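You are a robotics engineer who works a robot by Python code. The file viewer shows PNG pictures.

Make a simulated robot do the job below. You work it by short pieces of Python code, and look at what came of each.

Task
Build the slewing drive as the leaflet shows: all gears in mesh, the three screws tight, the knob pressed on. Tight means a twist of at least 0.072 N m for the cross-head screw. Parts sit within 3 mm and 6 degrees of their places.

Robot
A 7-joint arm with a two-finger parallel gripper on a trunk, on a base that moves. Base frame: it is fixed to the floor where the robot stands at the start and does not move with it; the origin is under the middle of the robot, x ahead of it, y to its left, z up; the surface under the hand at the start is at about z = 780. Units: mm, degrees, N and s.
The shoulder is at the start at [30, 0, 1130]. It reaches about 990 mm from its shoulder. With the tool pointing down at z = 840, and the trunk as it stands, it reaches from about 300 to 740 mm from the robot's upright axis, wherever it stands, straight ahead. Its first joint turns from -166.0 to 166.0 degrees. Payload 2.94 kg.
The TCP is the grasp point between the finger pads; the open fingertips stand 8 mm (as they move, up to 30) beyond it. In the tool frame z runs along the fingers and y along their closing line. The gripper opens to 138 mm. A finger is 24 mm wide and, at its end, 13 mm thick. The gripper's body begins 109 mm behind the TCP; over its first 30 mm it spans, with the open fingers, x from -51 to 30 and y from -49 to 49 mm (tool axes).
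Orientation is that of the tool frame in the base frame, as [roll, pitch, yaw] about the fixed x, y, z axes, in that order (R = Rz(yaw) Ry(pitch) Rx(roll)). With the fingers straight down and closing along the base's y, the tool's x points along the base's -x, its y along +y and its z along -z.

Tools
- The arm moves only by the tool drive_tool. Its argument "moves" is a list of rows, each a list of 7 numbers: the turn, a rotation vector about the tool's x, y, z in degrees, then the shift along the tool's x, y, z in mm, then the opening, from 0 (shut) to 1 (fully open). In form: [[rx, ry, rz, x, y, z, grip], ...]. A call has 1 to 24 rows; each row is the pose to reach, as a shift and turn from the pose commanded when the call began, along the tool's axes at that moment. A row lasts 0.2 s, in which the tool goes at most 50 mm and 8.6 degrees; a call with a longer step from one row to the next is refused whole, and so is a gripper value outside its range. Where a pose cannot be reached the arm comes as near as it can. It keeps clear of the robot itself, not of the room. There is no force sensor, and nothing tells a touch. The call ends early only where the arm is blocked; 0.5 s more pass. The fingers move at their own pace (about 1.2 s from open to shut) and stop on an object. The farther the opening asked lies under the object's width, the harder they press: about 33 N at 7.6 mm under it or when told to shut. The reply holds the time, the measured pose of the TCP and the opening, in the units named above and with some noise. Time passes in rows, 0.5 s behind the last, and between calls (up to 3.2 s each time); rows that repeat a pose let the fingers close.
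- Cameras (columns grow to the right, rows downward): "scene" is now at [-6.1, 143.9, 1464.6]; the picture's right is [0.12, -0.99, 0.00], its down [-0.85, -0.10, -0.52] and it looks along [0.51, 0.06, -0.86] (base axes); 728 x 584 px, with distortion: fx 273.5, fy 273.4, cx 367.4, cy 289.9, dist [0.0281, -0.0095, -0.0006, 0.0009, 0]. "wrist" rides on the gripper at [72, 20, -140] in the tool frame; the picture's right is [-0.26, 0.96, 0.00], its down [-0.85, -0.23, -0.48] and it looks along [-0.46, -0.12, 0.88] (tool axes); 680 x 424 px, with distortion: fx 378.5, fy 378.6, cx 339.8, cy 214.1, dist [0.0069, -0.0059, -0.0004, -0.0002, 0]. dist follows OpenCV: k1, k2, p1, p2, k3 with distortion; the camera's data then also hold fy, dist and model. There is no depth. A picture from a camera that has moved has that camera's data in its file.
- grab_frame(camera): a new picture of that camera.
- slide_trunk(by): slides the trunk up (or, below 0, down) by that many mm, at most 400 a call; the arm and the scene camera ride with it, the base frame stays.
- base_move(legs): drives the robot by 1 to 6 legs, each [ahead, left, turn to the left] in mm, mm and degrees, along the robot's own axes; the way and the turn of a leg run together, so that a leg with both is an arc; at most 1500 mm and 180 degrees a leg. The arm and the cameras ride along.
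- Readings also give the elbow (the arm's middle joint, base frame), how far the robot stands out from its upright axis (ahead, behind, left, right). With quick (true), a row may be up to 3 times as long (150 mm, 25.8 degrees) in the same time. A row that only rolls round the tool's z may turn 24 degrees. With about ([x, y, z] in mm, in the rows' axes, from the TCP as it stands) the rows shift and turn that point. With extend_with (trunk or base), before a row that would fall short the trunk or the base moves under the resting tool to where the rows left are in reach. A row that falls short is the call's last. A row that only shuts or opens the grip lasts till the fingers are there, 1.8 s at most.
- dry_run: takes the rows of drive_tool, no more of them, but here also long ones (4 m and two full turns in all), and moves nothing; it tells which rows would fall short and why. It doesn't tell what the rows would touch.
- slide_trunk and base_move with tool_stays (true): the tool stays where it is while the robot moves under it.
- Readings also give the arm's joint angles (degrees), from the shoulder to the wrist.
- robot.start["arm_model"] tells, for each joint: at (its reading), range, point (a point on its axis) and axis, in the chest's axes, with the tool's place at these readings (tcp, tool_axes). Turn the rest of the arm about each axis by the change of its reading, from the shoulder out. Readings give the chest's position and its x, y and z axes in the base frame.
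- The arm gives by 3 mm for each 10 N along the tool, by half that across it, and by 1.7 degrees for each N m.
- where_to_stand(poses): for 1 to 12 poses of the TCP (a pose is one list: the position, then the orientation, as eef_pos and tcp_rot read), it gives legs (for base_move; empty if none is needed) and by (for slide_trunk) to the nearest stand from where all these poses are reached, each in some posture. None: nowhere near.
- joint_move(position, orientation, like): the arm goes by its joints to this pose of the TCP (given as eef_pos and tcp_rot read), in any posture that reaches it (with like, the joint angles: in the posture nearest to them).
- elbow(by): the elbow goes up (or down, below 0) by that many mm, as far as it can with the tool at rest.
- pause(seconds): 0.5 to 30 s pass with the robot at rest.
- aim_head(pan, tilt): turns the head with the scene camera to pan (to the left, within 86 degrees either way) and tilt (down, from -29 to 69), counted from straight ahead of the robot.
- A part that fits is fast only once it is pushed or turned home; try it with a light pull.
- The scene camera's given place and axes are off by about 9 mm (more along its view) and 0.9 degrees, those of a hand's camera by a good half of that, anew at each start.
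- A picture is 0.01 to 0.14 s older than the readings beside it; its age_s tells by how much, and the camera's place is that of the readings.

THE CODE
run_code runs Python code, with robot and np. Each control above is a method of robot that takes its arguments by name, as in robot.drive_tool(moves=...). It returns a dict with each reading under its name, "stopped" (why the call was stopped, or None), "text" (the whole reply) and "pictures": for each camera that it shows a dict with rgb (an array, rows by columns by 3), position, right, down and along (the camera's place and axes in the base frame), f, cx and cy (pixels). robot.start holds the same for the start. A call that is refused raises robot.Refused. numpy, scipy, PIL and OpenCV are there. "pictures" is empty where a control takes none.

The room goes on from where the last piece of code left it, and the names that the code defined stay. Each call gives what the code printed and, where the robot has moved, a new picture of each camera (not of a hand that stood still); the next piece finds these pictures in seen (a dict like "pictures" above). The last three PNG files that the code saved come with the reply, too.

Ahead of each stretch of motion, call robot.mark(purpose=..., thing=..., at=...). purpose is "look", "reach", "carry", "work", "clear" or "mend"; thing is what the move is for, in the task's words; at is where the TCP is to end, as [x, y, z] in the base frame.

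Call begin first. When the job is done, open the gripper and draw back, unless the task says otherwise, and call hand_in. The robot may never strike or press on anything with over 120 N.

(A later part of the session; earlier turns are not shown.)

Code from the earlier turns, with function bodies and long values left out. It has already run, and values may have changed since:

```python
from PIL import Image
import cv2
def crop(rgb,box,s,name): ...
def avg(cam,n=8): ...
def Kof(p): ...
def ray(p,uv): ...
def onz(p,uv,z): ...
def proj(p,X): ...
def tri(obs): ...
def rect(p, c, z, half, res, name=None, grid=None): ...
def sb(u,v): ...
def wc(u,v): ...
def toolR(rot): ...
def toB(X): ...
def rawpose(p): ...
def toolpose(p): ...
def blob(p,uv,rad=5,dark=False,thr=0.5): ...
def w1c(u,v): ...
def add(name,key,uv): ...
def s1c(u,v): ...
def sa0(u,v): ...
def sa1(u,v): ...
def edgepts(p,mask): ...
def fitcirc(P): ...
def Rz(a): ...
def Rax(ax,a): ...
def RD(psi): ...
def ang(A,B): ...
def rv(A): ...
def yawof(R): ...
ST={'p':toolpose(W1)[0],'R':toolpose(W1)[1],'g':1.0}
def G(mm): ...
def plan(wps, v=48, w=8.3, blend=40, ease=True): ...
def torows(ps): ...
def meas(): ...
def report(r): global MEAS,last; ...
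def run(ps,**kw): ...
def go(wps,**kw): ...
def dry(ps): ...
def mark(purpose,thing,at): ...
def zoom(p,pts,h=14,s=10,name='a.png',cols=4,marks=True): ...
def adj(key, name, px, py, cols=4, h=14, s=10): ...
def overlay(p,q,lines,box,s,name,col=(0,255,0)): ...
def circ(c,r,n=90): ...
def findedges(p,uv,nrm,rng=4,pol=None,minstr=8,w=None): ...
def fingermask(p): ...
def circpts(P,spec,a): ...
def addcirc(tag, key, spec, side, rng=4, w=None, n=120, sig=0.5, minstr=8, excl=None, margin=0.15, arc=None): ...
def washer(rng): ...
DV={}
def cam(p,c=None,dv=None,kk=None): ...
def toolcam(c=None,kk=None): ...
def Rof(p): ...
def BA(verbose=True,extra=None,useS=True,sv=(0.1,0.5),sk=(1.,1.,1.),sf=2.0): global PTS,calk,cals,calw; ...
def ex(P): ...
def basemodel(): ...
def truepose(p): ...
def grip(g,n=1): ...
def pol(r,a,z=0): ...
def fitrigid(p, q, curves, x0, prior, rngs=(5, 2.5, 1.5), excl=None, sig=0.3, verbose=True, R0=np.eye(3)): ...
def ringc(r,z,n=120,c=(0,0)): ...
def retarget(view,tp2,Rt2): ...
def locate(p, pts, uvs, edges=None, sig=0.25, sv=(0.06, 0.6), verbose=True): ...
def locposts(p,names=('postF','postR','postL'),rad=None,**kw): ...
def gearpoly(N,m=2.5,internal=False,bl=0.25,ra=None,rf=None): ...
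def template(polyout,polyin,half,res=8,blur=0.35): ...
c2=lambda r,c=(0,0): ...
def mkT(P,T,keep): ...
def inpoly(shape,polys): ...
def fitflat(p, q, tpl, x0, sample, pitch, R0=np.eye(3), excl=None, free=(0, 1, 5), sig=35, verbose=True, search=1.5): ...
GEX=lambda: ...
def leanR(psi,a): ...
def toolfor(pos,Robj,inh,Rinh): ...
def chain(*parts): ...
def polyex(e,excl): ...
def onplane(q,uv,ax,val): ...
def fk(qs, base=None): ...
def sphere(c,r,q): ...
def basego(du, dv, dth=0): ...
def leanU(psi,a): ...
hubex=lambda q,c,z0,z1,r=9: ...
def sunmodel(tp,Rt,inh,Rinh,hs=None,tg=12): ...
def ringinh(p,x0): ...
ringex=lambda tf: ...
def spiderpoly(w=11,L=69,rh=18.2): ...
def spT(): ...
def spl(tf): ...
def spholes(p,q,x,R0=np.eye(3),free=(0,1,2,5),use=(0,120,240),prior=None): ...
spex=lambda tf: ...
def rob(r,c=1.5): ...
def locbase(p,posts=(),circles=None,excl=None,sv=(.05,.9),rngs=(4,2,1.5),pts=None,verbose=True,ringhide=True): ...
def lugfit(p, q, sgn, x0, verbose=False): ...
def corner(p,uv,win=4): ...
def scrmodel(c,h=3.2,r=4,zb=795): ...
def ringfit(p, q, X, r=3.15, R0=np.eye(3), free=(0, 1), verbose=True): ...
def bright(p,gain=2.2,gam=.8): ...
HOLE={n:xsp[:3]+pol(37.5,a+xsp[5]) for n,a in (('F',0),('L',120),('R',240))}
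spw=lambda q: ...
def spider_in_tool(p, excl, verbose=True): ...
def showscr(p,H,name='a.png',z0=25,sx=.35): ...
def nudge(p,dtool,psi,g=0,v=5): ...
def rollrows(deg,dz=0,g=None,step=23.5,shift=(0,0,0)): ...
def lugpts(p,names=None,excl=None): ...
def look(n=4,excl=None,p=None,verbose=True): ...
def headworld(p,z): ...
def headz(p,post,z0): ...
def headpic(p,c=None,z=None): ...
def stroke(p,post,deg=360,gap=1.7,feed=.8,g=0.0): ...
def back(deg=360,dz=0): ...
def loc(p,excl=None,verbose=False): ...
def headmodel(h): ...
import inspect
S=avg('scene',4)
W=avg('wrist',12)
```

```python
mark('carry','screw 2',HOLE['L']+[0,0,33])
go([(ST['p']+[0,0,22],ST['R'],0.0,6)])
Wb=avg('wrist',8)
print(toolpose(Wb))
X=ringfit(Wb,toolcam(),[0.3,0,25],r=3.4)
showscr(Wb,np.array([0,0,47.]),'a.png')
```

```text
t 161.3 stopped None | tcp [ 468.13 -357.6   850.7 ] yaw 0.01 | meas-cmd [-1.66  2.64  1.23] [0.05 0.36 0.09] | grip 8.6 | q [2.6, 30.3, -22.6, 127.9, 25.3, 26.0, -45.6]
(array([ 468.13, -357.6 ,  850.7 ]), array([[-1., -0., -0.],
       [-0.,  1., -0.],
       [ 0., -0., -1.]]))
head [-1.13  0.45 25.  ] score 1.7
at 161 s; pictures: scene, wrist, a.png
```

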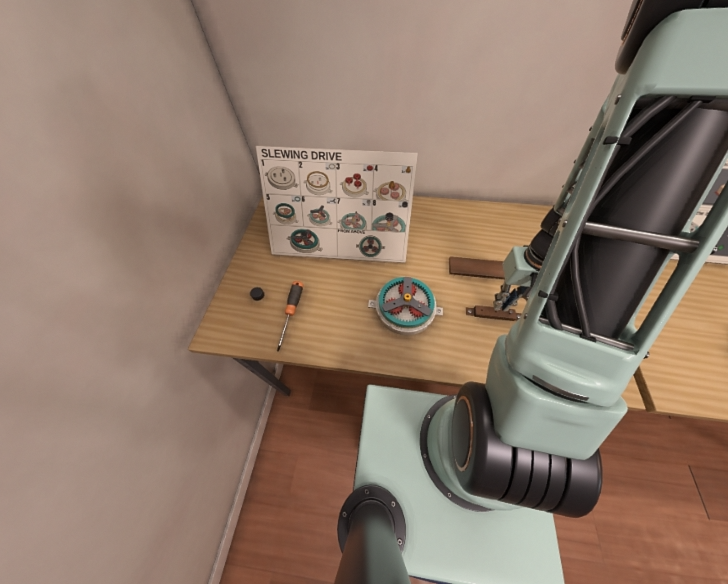

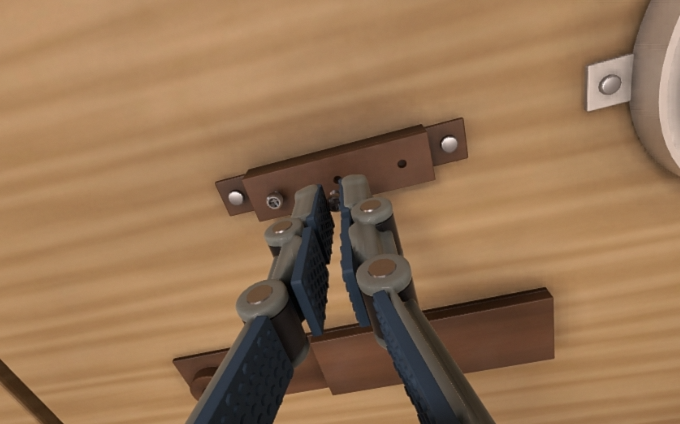

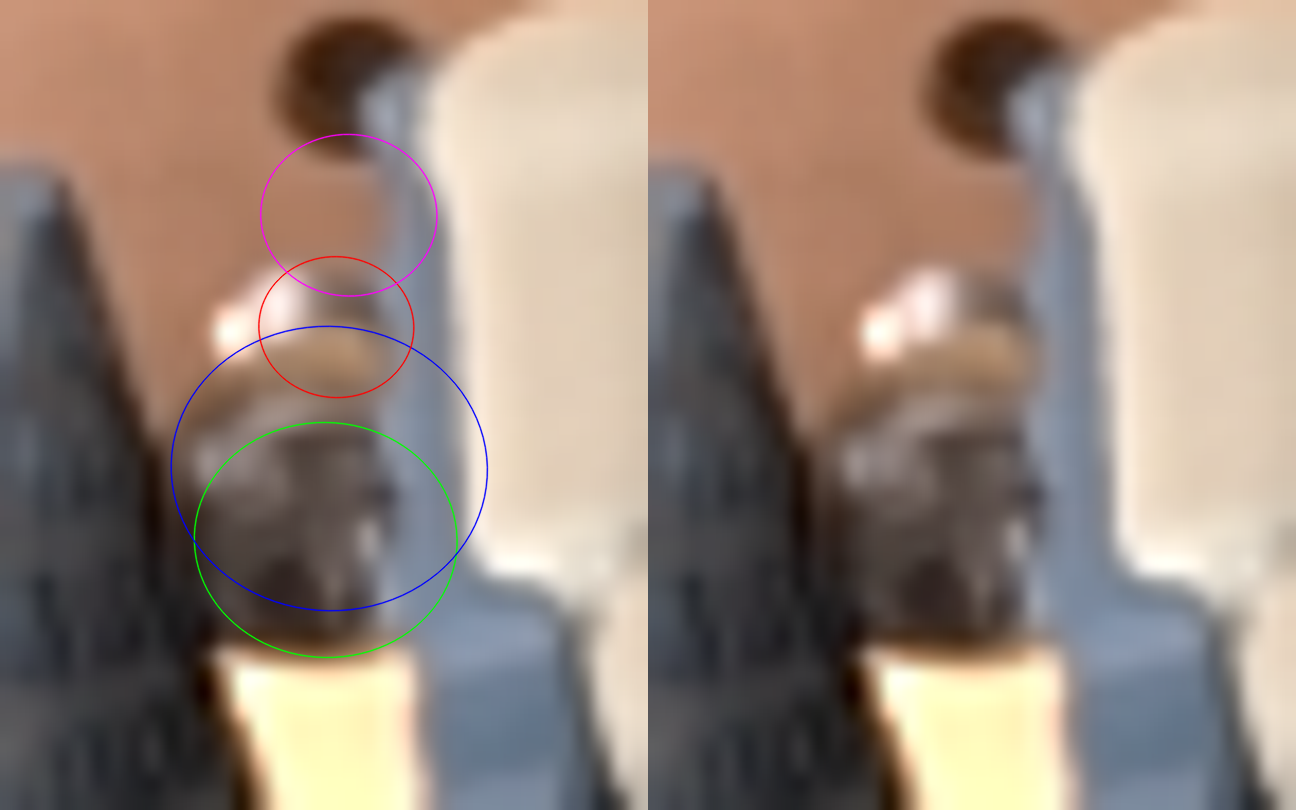

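```python
off=np.array([-0.5,2.5,1.5])
T=HOLE['L']+[0,0,53]-off
p0=ST['p'].copy()
ps=plan([([467,-330,890],RD(25),0.),([455,-220,905],RD(100),0.),([442,-105,900],RD(170),0.),(T,RD(192),0.,15)],v=40,w=14)
print(len(ps)); dry(ps)
S_=dict(ST); ST['p'],ST['R']=ps[-1][0],ps[-1][1]; rr=rollrows(308,1.0); ST.update(S_)
dry(ps+rr)
```

```text
15
every row is in reach
every row is in reach
at 161 s; pictures: scene, wrist
```

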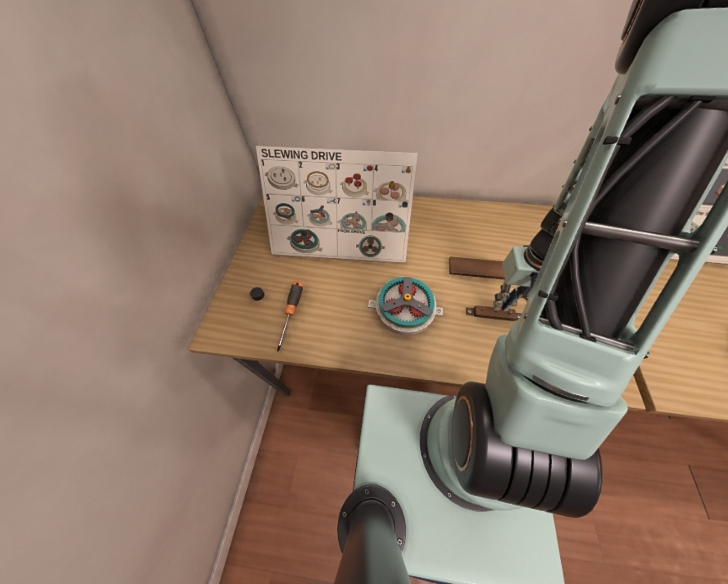

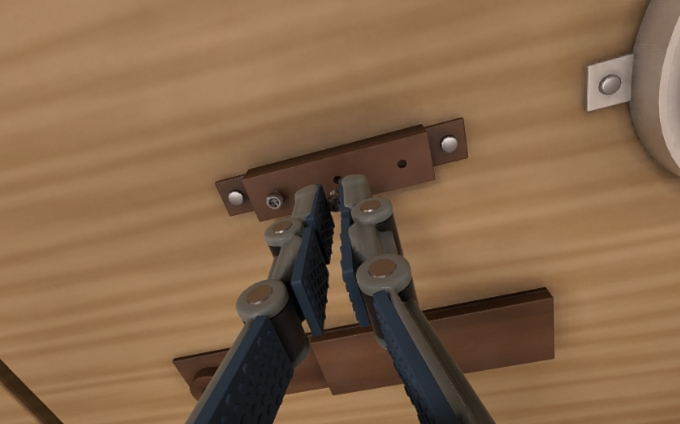

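```python
T=HOLE['L']+[0,0,46]-off
ps=plan([([467,-330,890],RD(25),0.),([455,-220,905],RD(100),0.),([442,-100,898],RD(178),0.),(T,RD(192),0.,12)],v=40,w=14)
run(ps,quick=True)
def overhole(n,name='a.png'):
    p=avg('wrist',6); tp,Rt=loc(p); H=Rt.T@(HOLE[n]-tp); print('hole in tool',H,'tilt',Rt[:,2],'dv',DV[p['key']]); showscr(p,H,name,sx=.2); return p,H
Wk,H=overhole('L')
```

```text
t 165.0 stopped None | tcp [440.82 -84.43 875.7 ] yaw -168.14 | meas-cmd [0.71 3.81 1.9 ] [ 0.2   0.29 -0.14] | grip 8.6 | q [-3.6, 22.3, 20.3, 134.3, -16.9, 25.7, -154.4]
hole in tool [ 0.32  0.04 46.2 ] tilt [-0.01  0.   -1.  ] dv [ 0.    0.01 -0.01 -1.29 -1.5  -0.2 ]
at 165 s; pictures: scene, wrist, a.png
```

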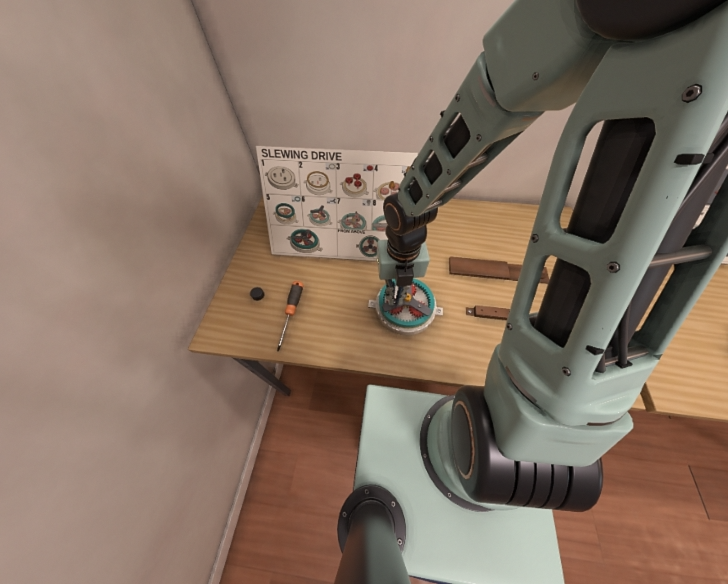

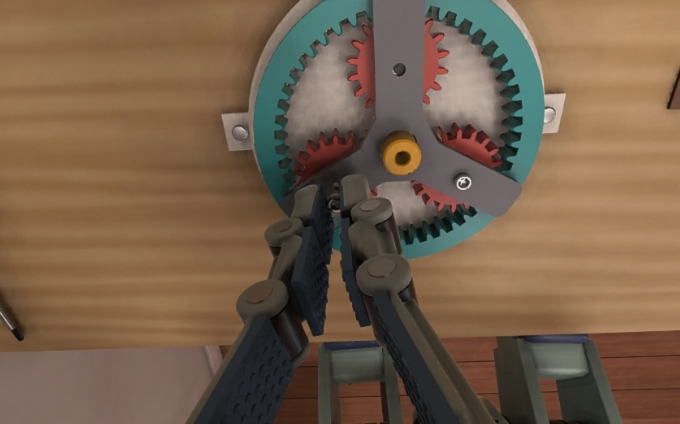

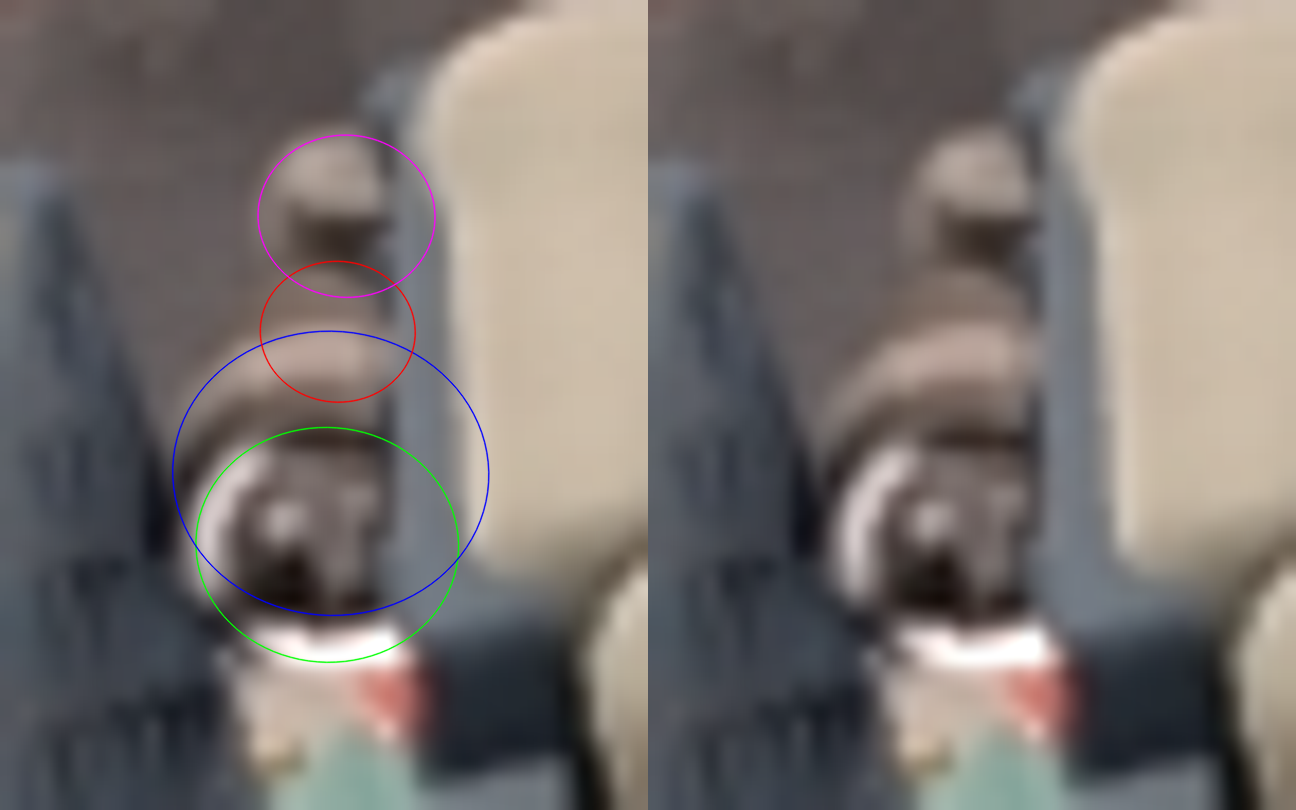

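```python
nudge(Wk,[H[0]-.35,H[1]+.1,H[2]-39.8],None)
Wk,H=overhole('L')
```

```text
t 165.9 stopped None | tcp [439.95 -85.22 869.69] yaw -168.05 | meas-cmd [-0.13  3.13  2.29] [ 0.15  0.29 -0.05] | grip 8.6 | q [-4.1, 23.4, 19.6, 134.3, -17.7, 24.8, -153.7]
hole in tool [-0.24 -0.31 39.86] tilt [-0.01  0.   -1.  ] dv [-0.01 -0.   -0.04  0.16 -0.87 -0.53]
at 166 s; pictures: scene, wrist, a.png
```

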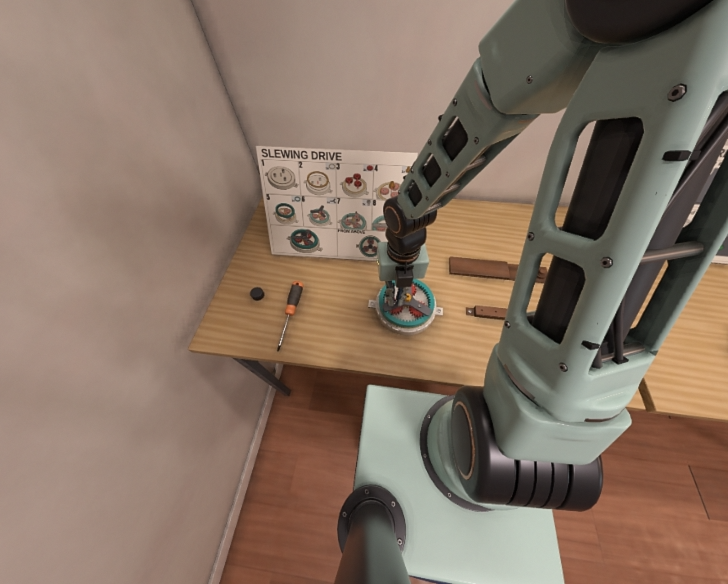

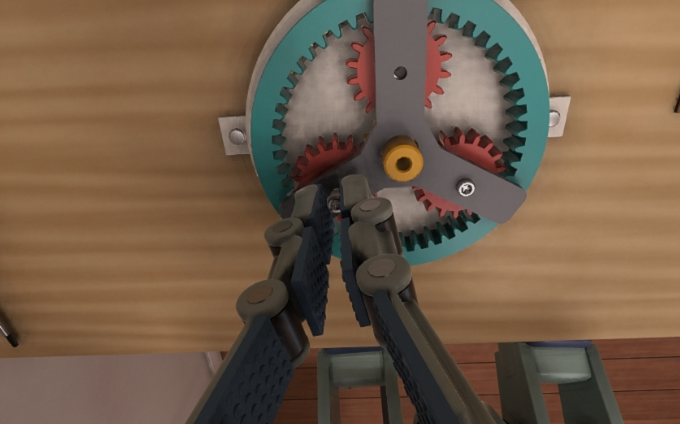

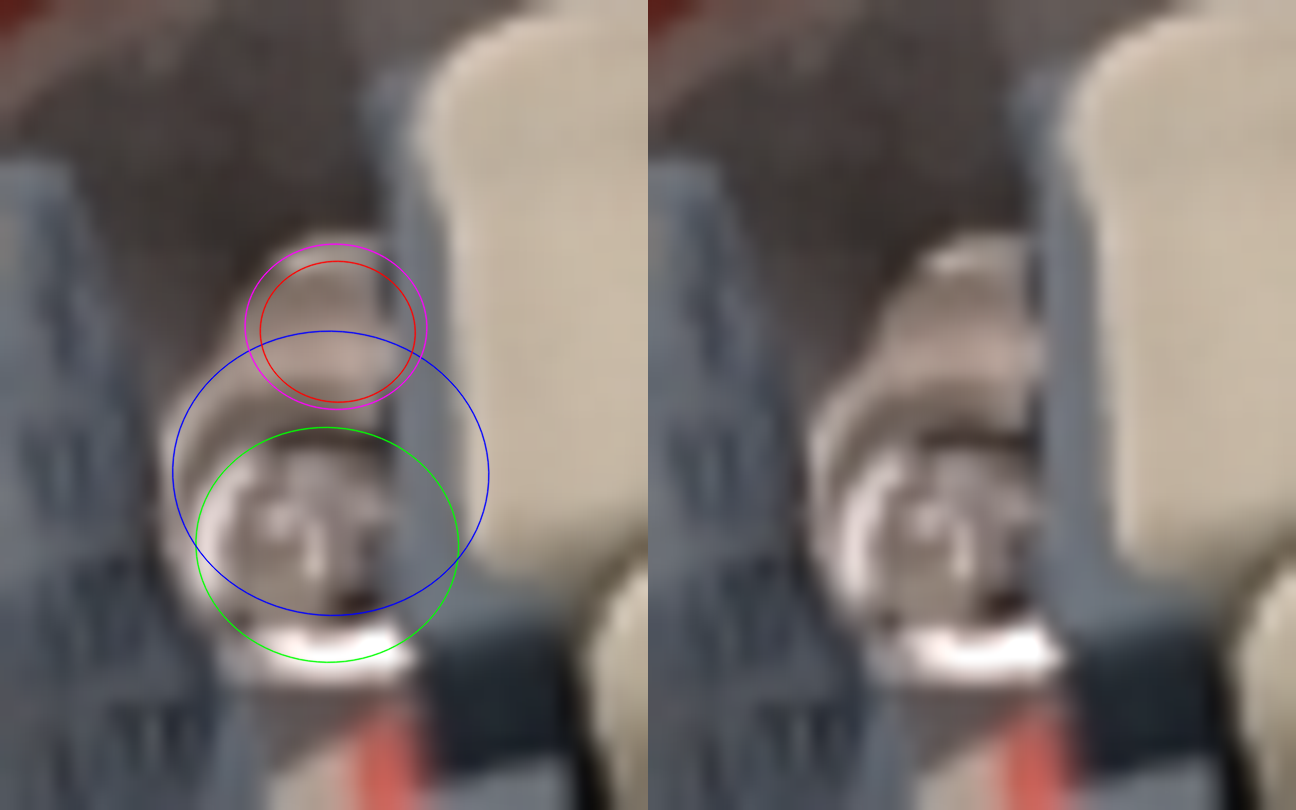

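```python
p0,R0=ST['p'].copy(),ST['R'].copy()
run([(p0+R0@np.array([-.35,-.2,z]),R0,0.) for z in (.8,2.5,4.5,6.3,7.7)])
Wk,H=overhole('L')
```

```text
t 167.1 stopped None | tcp [438.91 -86.28 862.66] yaw -168.21 | meas-cmd [-0.78  1.96  2.96] [ 0.12  0.42 -0.21] | grip 8.6 | q [-6.6, 24.4, 16.9, 134.4, -16.9, 23.4, -154.4]
hole in tool [ 0.16 -0.28 32.99] tilt [-0.01  0.   -1.  ] dv [-0.01 -0.   -0.01  0.84  0.16 -0.37]
at 167 s; pictures: scene, wrist, a.png
```

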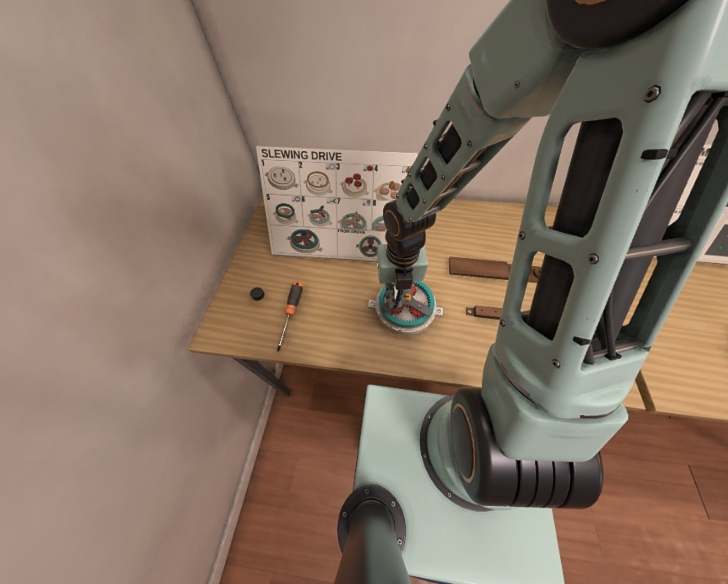

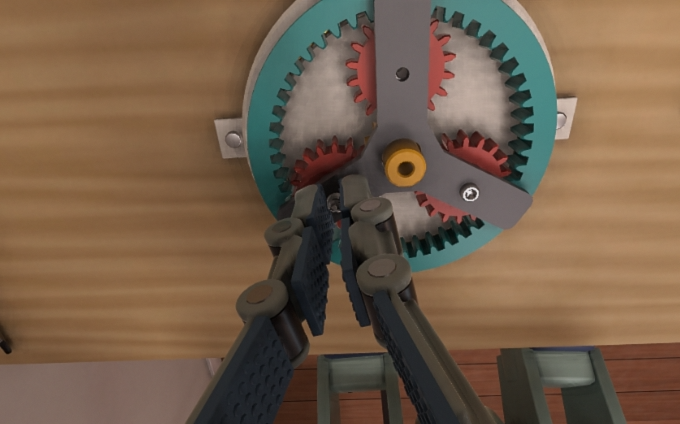

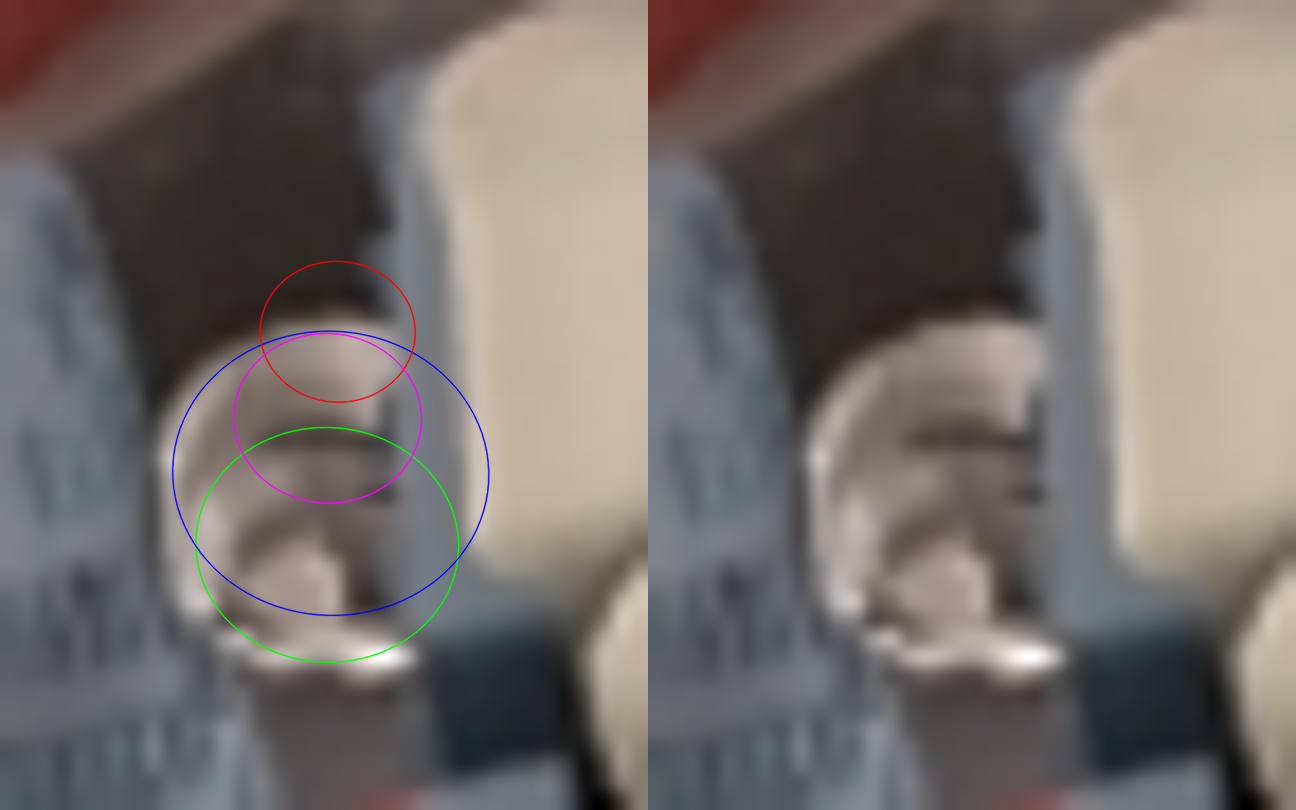

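```python
rr=rollrows(360,1.0); dry(rr)
mark('work','screw 2',HOLE['L']+[0,0,32])
run(rr)
Wk,H=overhole('L')
```

```text
would fall short: row 9, 10, 11, 12, 13 (row 9: joint 7 at its end (1 is at the shoulder); short by 0.0 mm and 97.0 degrees; another posture of the arm reaches the last pose; with extend_with the robot looks for a place from which the rows are in reach)
t 170.9 stopped None | tcp [438.84 -86.26 862.07] yaw -168.28 | meas-cmd [-0.85  1.97  3.37] [ 0.09  0.36 -0.28] | grip 8.6 | q [-77.7, 45.2, -64.8, 134.4, 65.5, 45.2, 132.1]
hole in tool [ 0.18 -0.2  32.15] tilt [-0.01  0.   -1.  ] dv [ 0.02 -0.   -0.    0.83  0.23 -0.63]
at 171 s; pictures: scene, wrist, a.png
```

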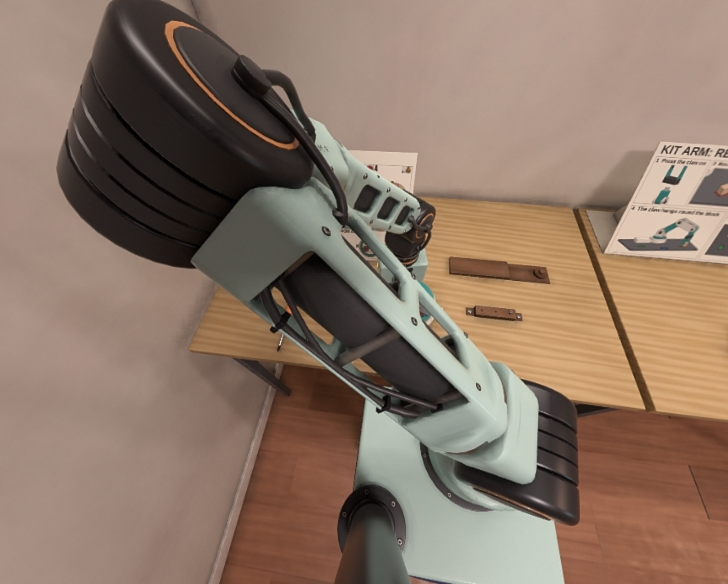

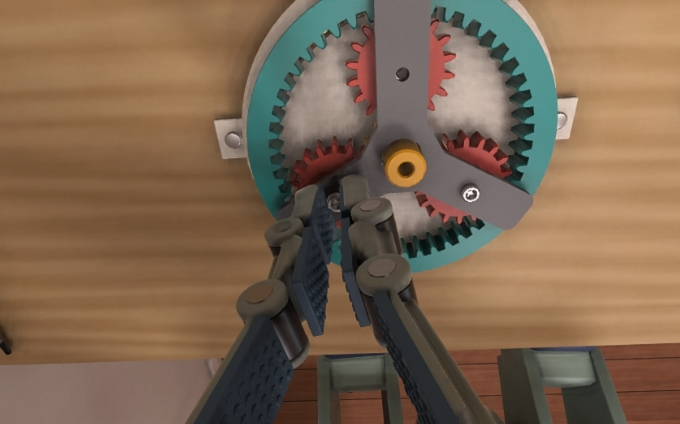

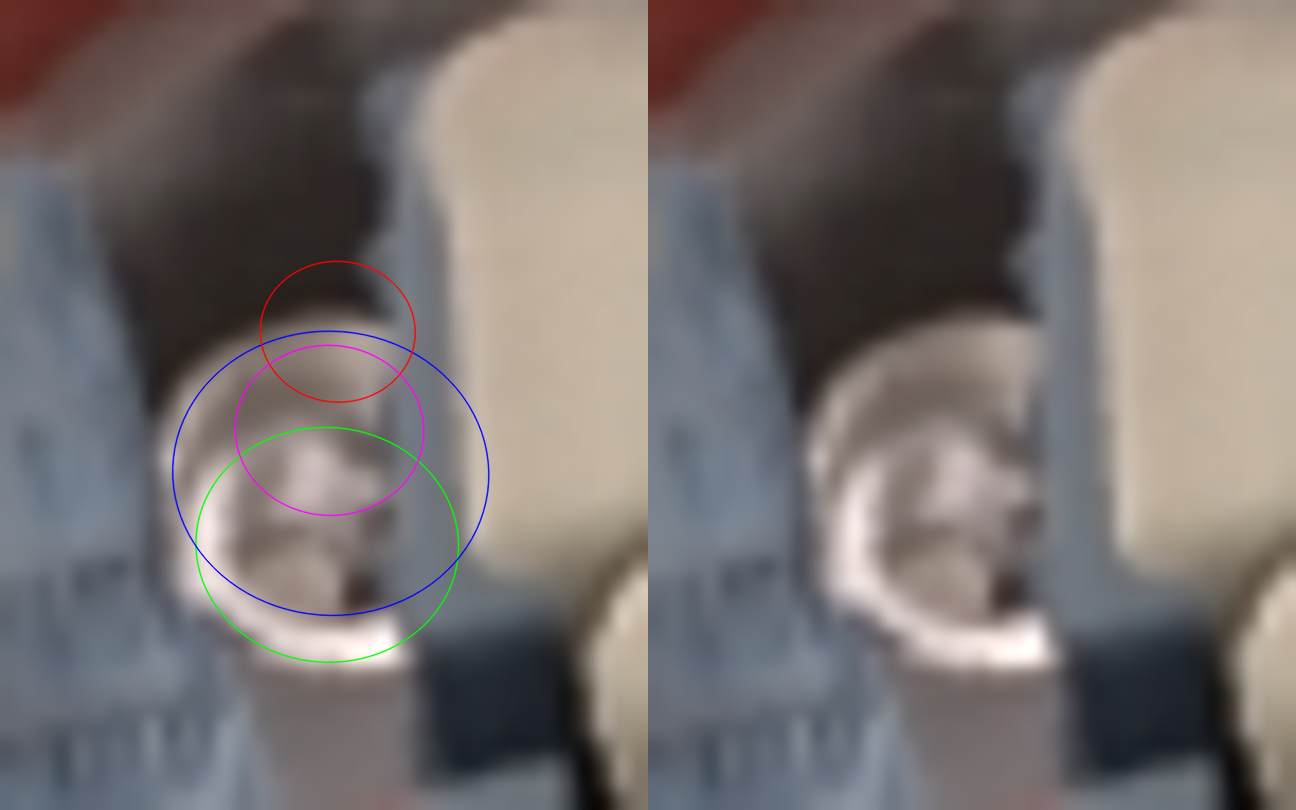

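```python
Wk=back(360,-.5); Y=headz(Wk,'postL',837)
tp,Rt=truepose(Wk); print(tp)
Image.fromarray(headpic(Wk)).save('a.png')
```

```text
t 175.2 stopped None | tcp [440.33 -84.95 861.  ] yaw -167.76 | meas-cmd [0.63 3.28 1.8 ] [0.42 0.13 0.24] | grip 14.8 | q [-6.2, 24.4, 17.3, 134.5, -17.2, 22.9, -154.6]
head z 835.56 side [-0.08 -0.72] in tool [-0.5   0.94 25.43]
[440.27 -85.83 861.  ]
at 175 s; pictures: scene, wrist, a.png
```

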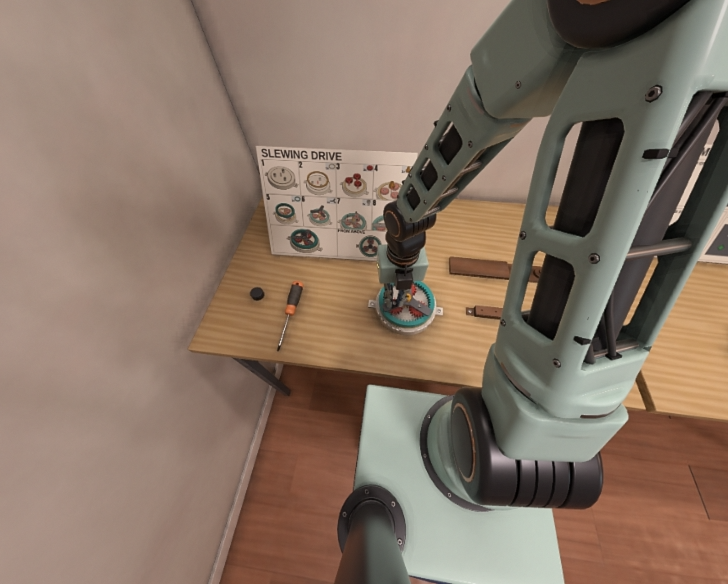

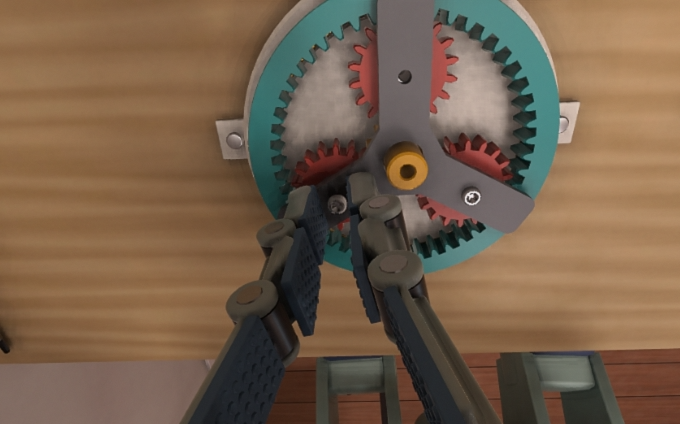

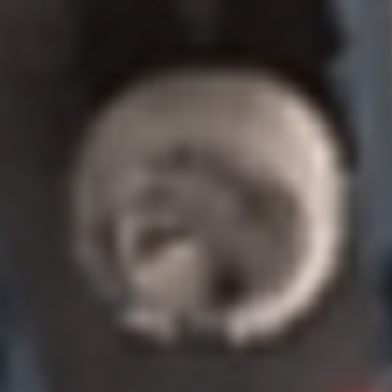

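```python
def headov(p,post,zs,name='a.png'):
    q=cam(p); c=PTS[post][:2]; uv=proj(q,[*c,np.mean(zs)-2]); box=(int(uv[0]-16),int(uv[1]-16),int(uv[0]+16),int(uv[1]+16)); T=[]
    for z in zs:
        im=overlay(bright(p),q,[(circ((*c,z),3.9),(0,255,0)),(circ((*c,z-4.5),4.4),(0,0,255))],box,12,None); cv2.putText(im,'%.1f'%z,(2,14),0,.5,(255,255,0),1); T.append(im)
    return np.hstack(T)
Image.fromarray(np.vstack([headov(Wk,'postL',[835.6,836.3,837,837.7]),headov(Wk,'postR',[833,833.8,834.5,835.2])])).save('a.png')
```

```text
at 175 s; pictures: a.png
```

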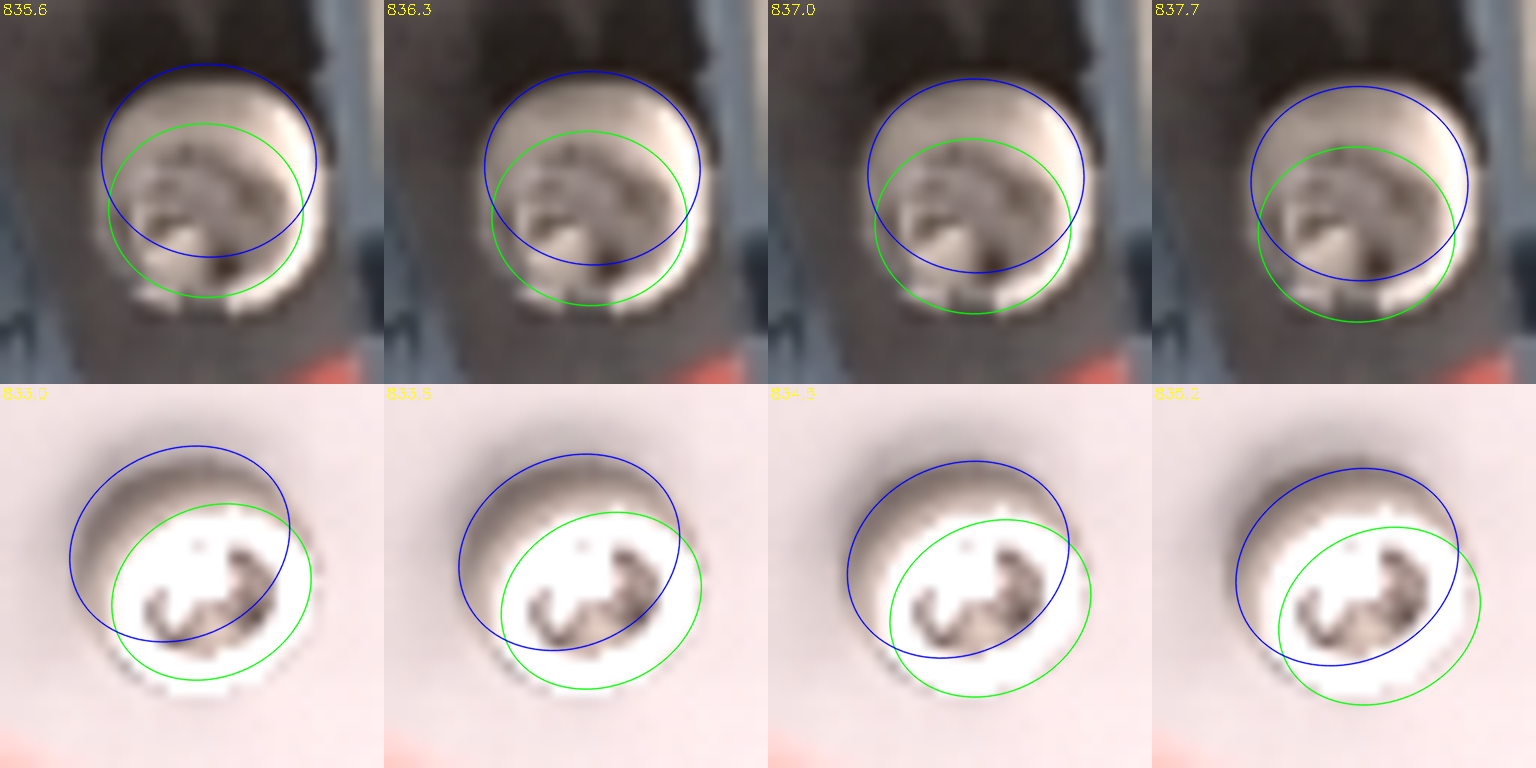

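```python
a,b=stroke(Wk,'postL',gap=2.2); print(loc(a)[0],loc(b)[0])
Wk=back(360,-.5); print(truepose(Wk)[0]); I1=headov(Wk,'postL',[834.8,835.5,836.2,837])
a,b=stroke(Wk,'postL',gap=2.0); print(loc(a)[0],loc(b)[0])
Wk=back(360,-.5); print(truepose(Wk)[0]); I2=headov(Wk,'postL',[834,834.7,835.4,836.2])
Image.fromarray(np.vstack([I1,I2])).save('a.png')
```

```text
t 176.6 stopped None | tcp [439.   -84.55 861.65] yaw -168.03 | meas-cmd [-0.42  3.8   1.96] [ 0.02  0.04 -0.03] | grip 8.7 | q [-7.7, 24.2, 16.4, 134.5, -17.8, 23.3, -153.0]
t 180.4 stopped None | tcp [439.34 -86.2  861.55] yaw -168.03 | meas-cmd [-0.08  2.15  2.65] [ 0.38  0.09 -0.03] | grip 8.7 | q [-78.0, 45.6, -65.1, 134.6, 66.2, 45.1, 131.5]
[439.28 -85.91 861.43] [439.4  -86.04 860.88]
t 184.8 stopped None | tcp [439.5  -85.39 860.73] yaw -167.88 | meas-cmd [0.07 2.96 1.34] [0.17 0.17 0.12] | grip 14.8 | q [-7.6, 24.4, 16.4, 134.5, -17.8, 23.0, -153.3]
[439.37 -85.76 860.99]
t 185.8 stopped None | tcp [439.71 -85.84 860.81] yaw -168.04 | meas-cmd [-0.35  2.7   1.11] [-0.12  0.2  -0.04] | grip 8.7 | q [-7.7, 24.4, 16.3, 134.5, -17.8, 23.1, -153.1]
t 189.7 stopped None | tcp [439.94 -85.   860.61] yaw -168.05 | meas-cmd [-0.12  3.55  1.71] [ 0.13  0.1  -0.05] | grip 8.7 | q [-78.1, 45.9, -65.2, 134.6, 66.6, 45.4, 131.1]
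[439.66 -85.89 860.98] [439.57 -85.89 860.39]
t 193.9 stopped None | tcp [440.18 -85.78 863.33] yaw -167.77 | meas-cmd [0.12 2.77 3.93] [0.2  0.19 0.23] | grip 14.9 | q [-7.1, 24.3, 16.6, 134.5, -17.4, 23.1, -154.1]
[440.58 -86.45 861.72]
at 194 s; pictures: scene, wrist, a.png
```

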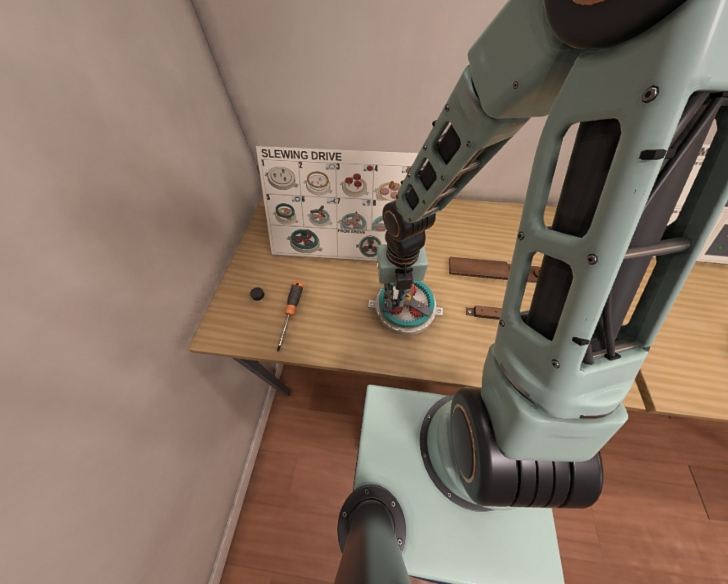

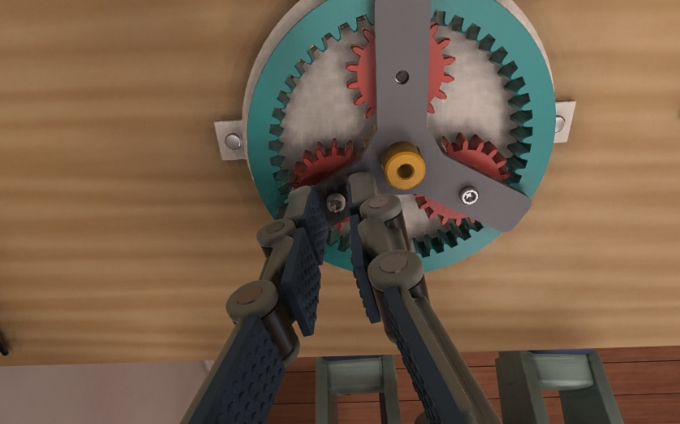

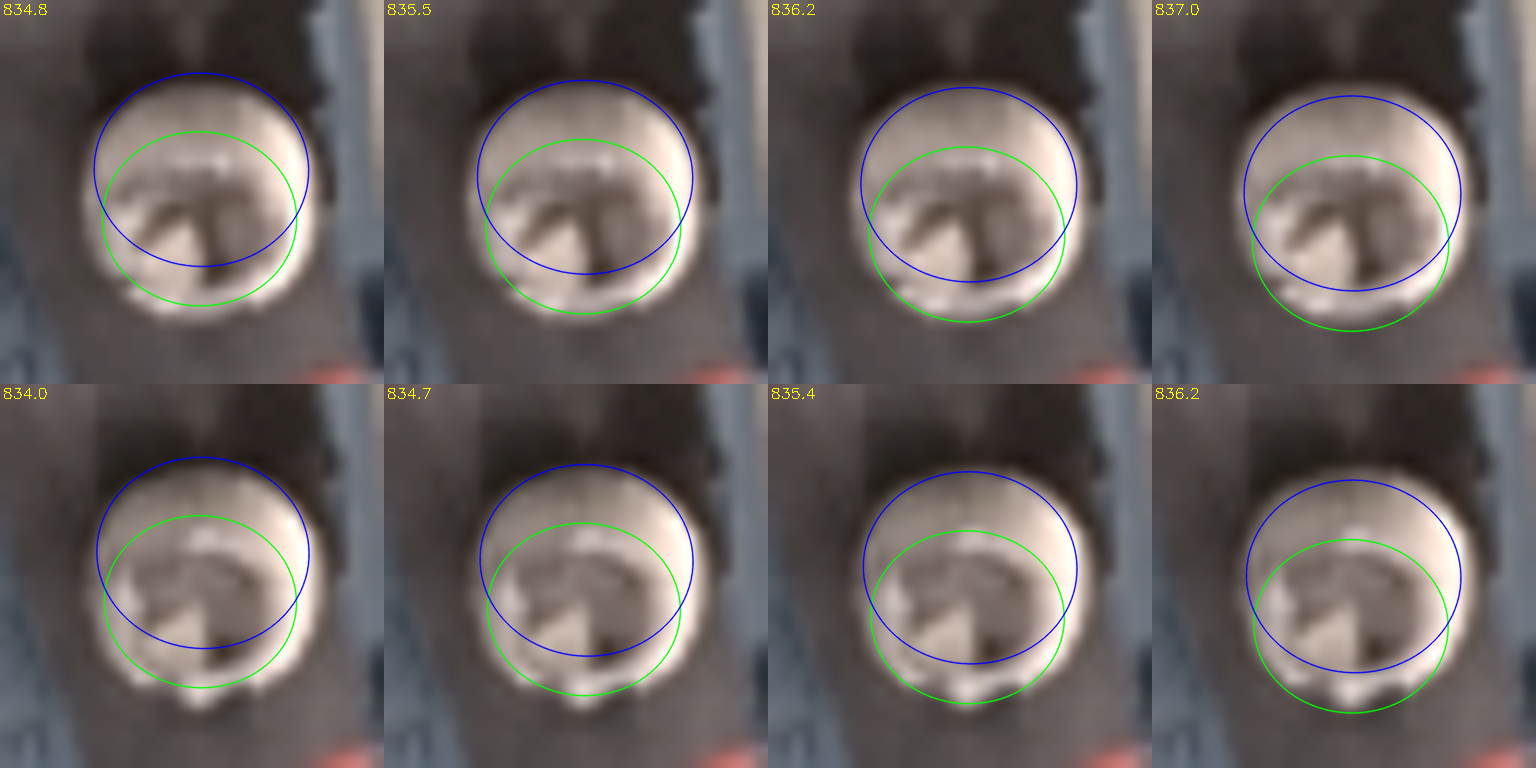

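```python
a,b=stroke(Wk,'postL',gap=1.8); print(loc(a)[0],loc(b)[0])
Wk=back(360,-.5); print(truepose(Wk)[0]); I2=headov(Wk,'postL',[833.3,834,834.7,835.4])
Image.fromarray(I2).save('a.png')
```

```text
t 195.2 stopped None | tcp [438.57 -86.91 860.01] yaw -167.82 | meas-cmd [-0.91  1.14  1.22] [-0.02  0.29  0.17] | grip 8.9 | q [-7.5, 24.4, 16.3, 134.7, -17.6, 22.8, -153.7]
t 199.0 stopped None | tcp [437.6  -85.68 860.15] yaw -168.42 | meas-cmd [-1.88  2.37  2.16] [ 0.15  0.15 -0.42] | grip 8.9 | q [-78.3, 46.1, -65.3, 134.8, 67.0, 45.3, 131.3]
[439.02 -85.96 860.52] [439.06 -85.99 859.88]
t 203.3 stopped None | tcp [438.84 -86.24 860.  ] yaw -167.80 | meas-cmd [-0.64  1.81  1.52] [-0.15  0.44  0.2 ] | grip 15.0 | q [-7.5, 24.7, 16.4, 134.4, -17.9, 23.1, -153.3]
[438.92 -85.8  859.45]
at 203 s; pictures: scene, wrist, a.png
```

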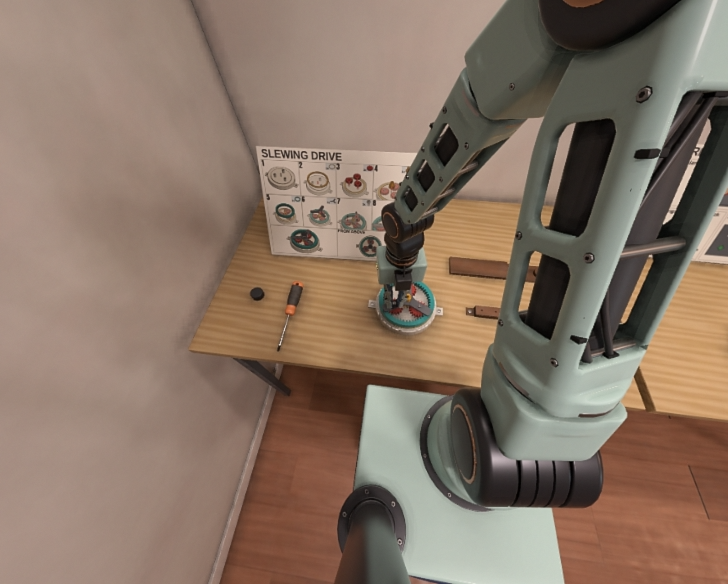

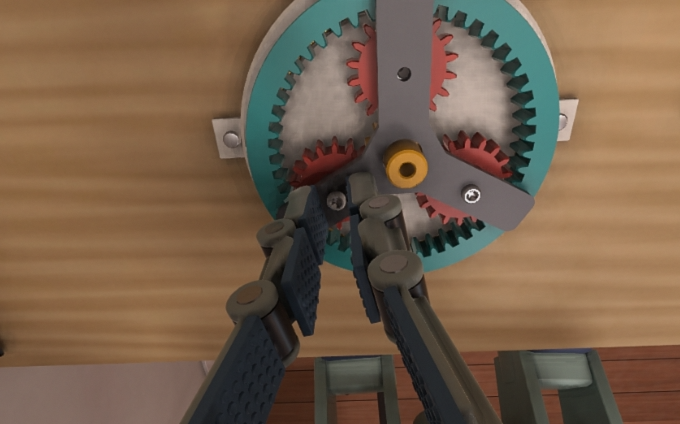

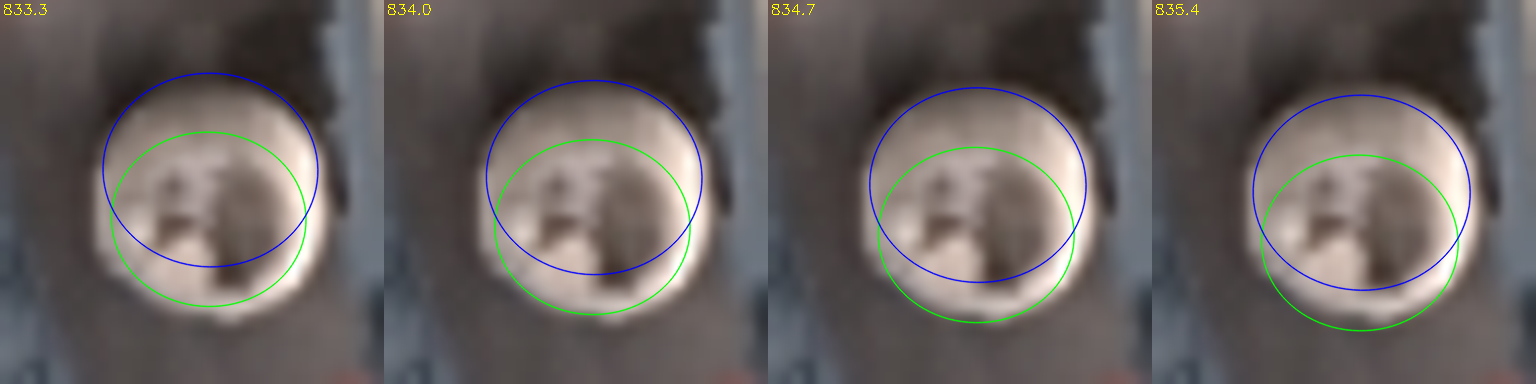

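```python
a,b=stroke(Wk,'postL',gap=1.3,g=G(4.5),feed=.7); print(loc(a)[0],loc(b)[0])
Image.fromarray(np.hstack([headpic(a),headpic(b)])).save('a.png')
```

```text
t 204.3 stopped None | tcp [439.68 -85.82 861.84] yaw -167.93 | meas-cmd [-0.88  2.38  2.2 ] [0.02 0.23 0.07] | grip 8.3 | q [-6.7, 24.3, 16.9, 134.7, -17.6, 22.6, -153.9]
t 208.1 stopped None | tcp [439.77 -85.4  861.96] yaw -168.46 | meas-cmd [-0.79  2.8   3.03] [-0.08  0.48 -0.46] | grip 4.4 | q [-78.3, 46.1, -65.7, 134.3, 66.4, 46.0, 131.7]
[440.47 -85.79 861.46] [441.24 -84.9  862.14]
at 208 s; pictures: scene, wrist, a.png
```

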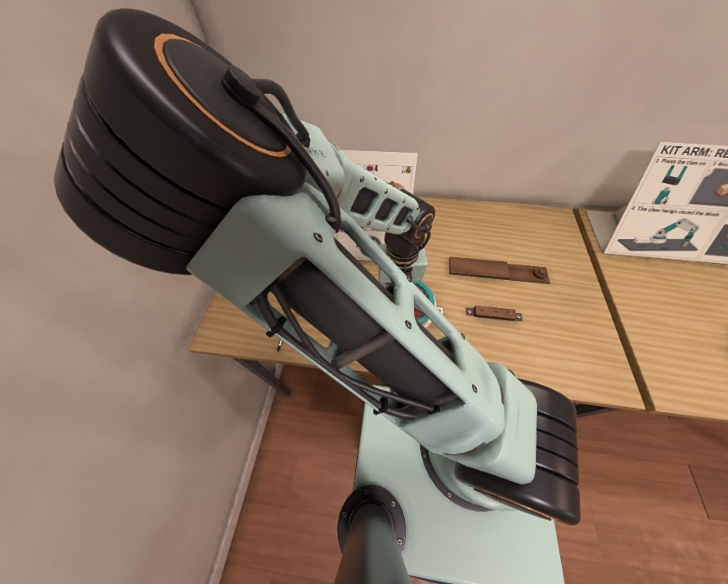

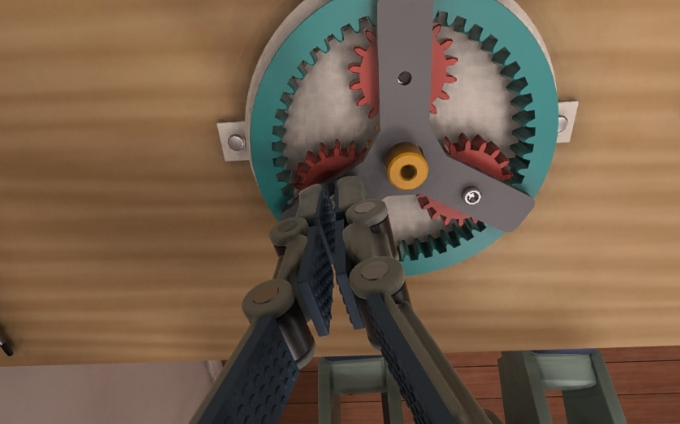

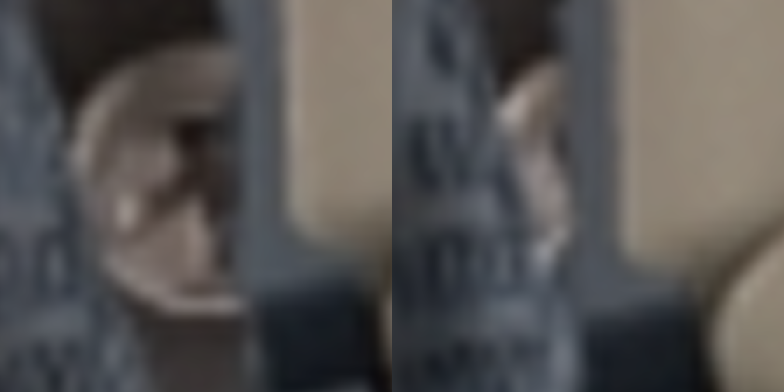

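```python
mark('clear','screw 2',HOLE['L']+[0,0,42])
run([(ST['p']+[0,0,2],ST['R'],G(12)),(ST['p']+[0,0,7],ST['R'],G(17)),(ST['p']+[0,0,11],ST['R'],G(20))])
Wk=avg('wrist',8); print(loc(Wk)[0])
Image.fromarray(np.vstack([headov(Wk,'postL',[833,833.8,834.5,835.2]),headov(Wk,'postR',[833,833.8,834.5,835.2])])).save('a.png')
```

```text
t 208.9 stopped None | tcp [440.02 -84.8  871.88] yaw -168.05 | meas-cmd [-0.54  3.4   1.94] [-0.    0.34 -0.05] | grip 20.2 | q [-79.4, 44.9, -67.4, 134.5, 64.5, 46.4, 132.5]
[440.81 -86.23 871.71]
at 209 s; pictures: scene, wrist, a.png
```

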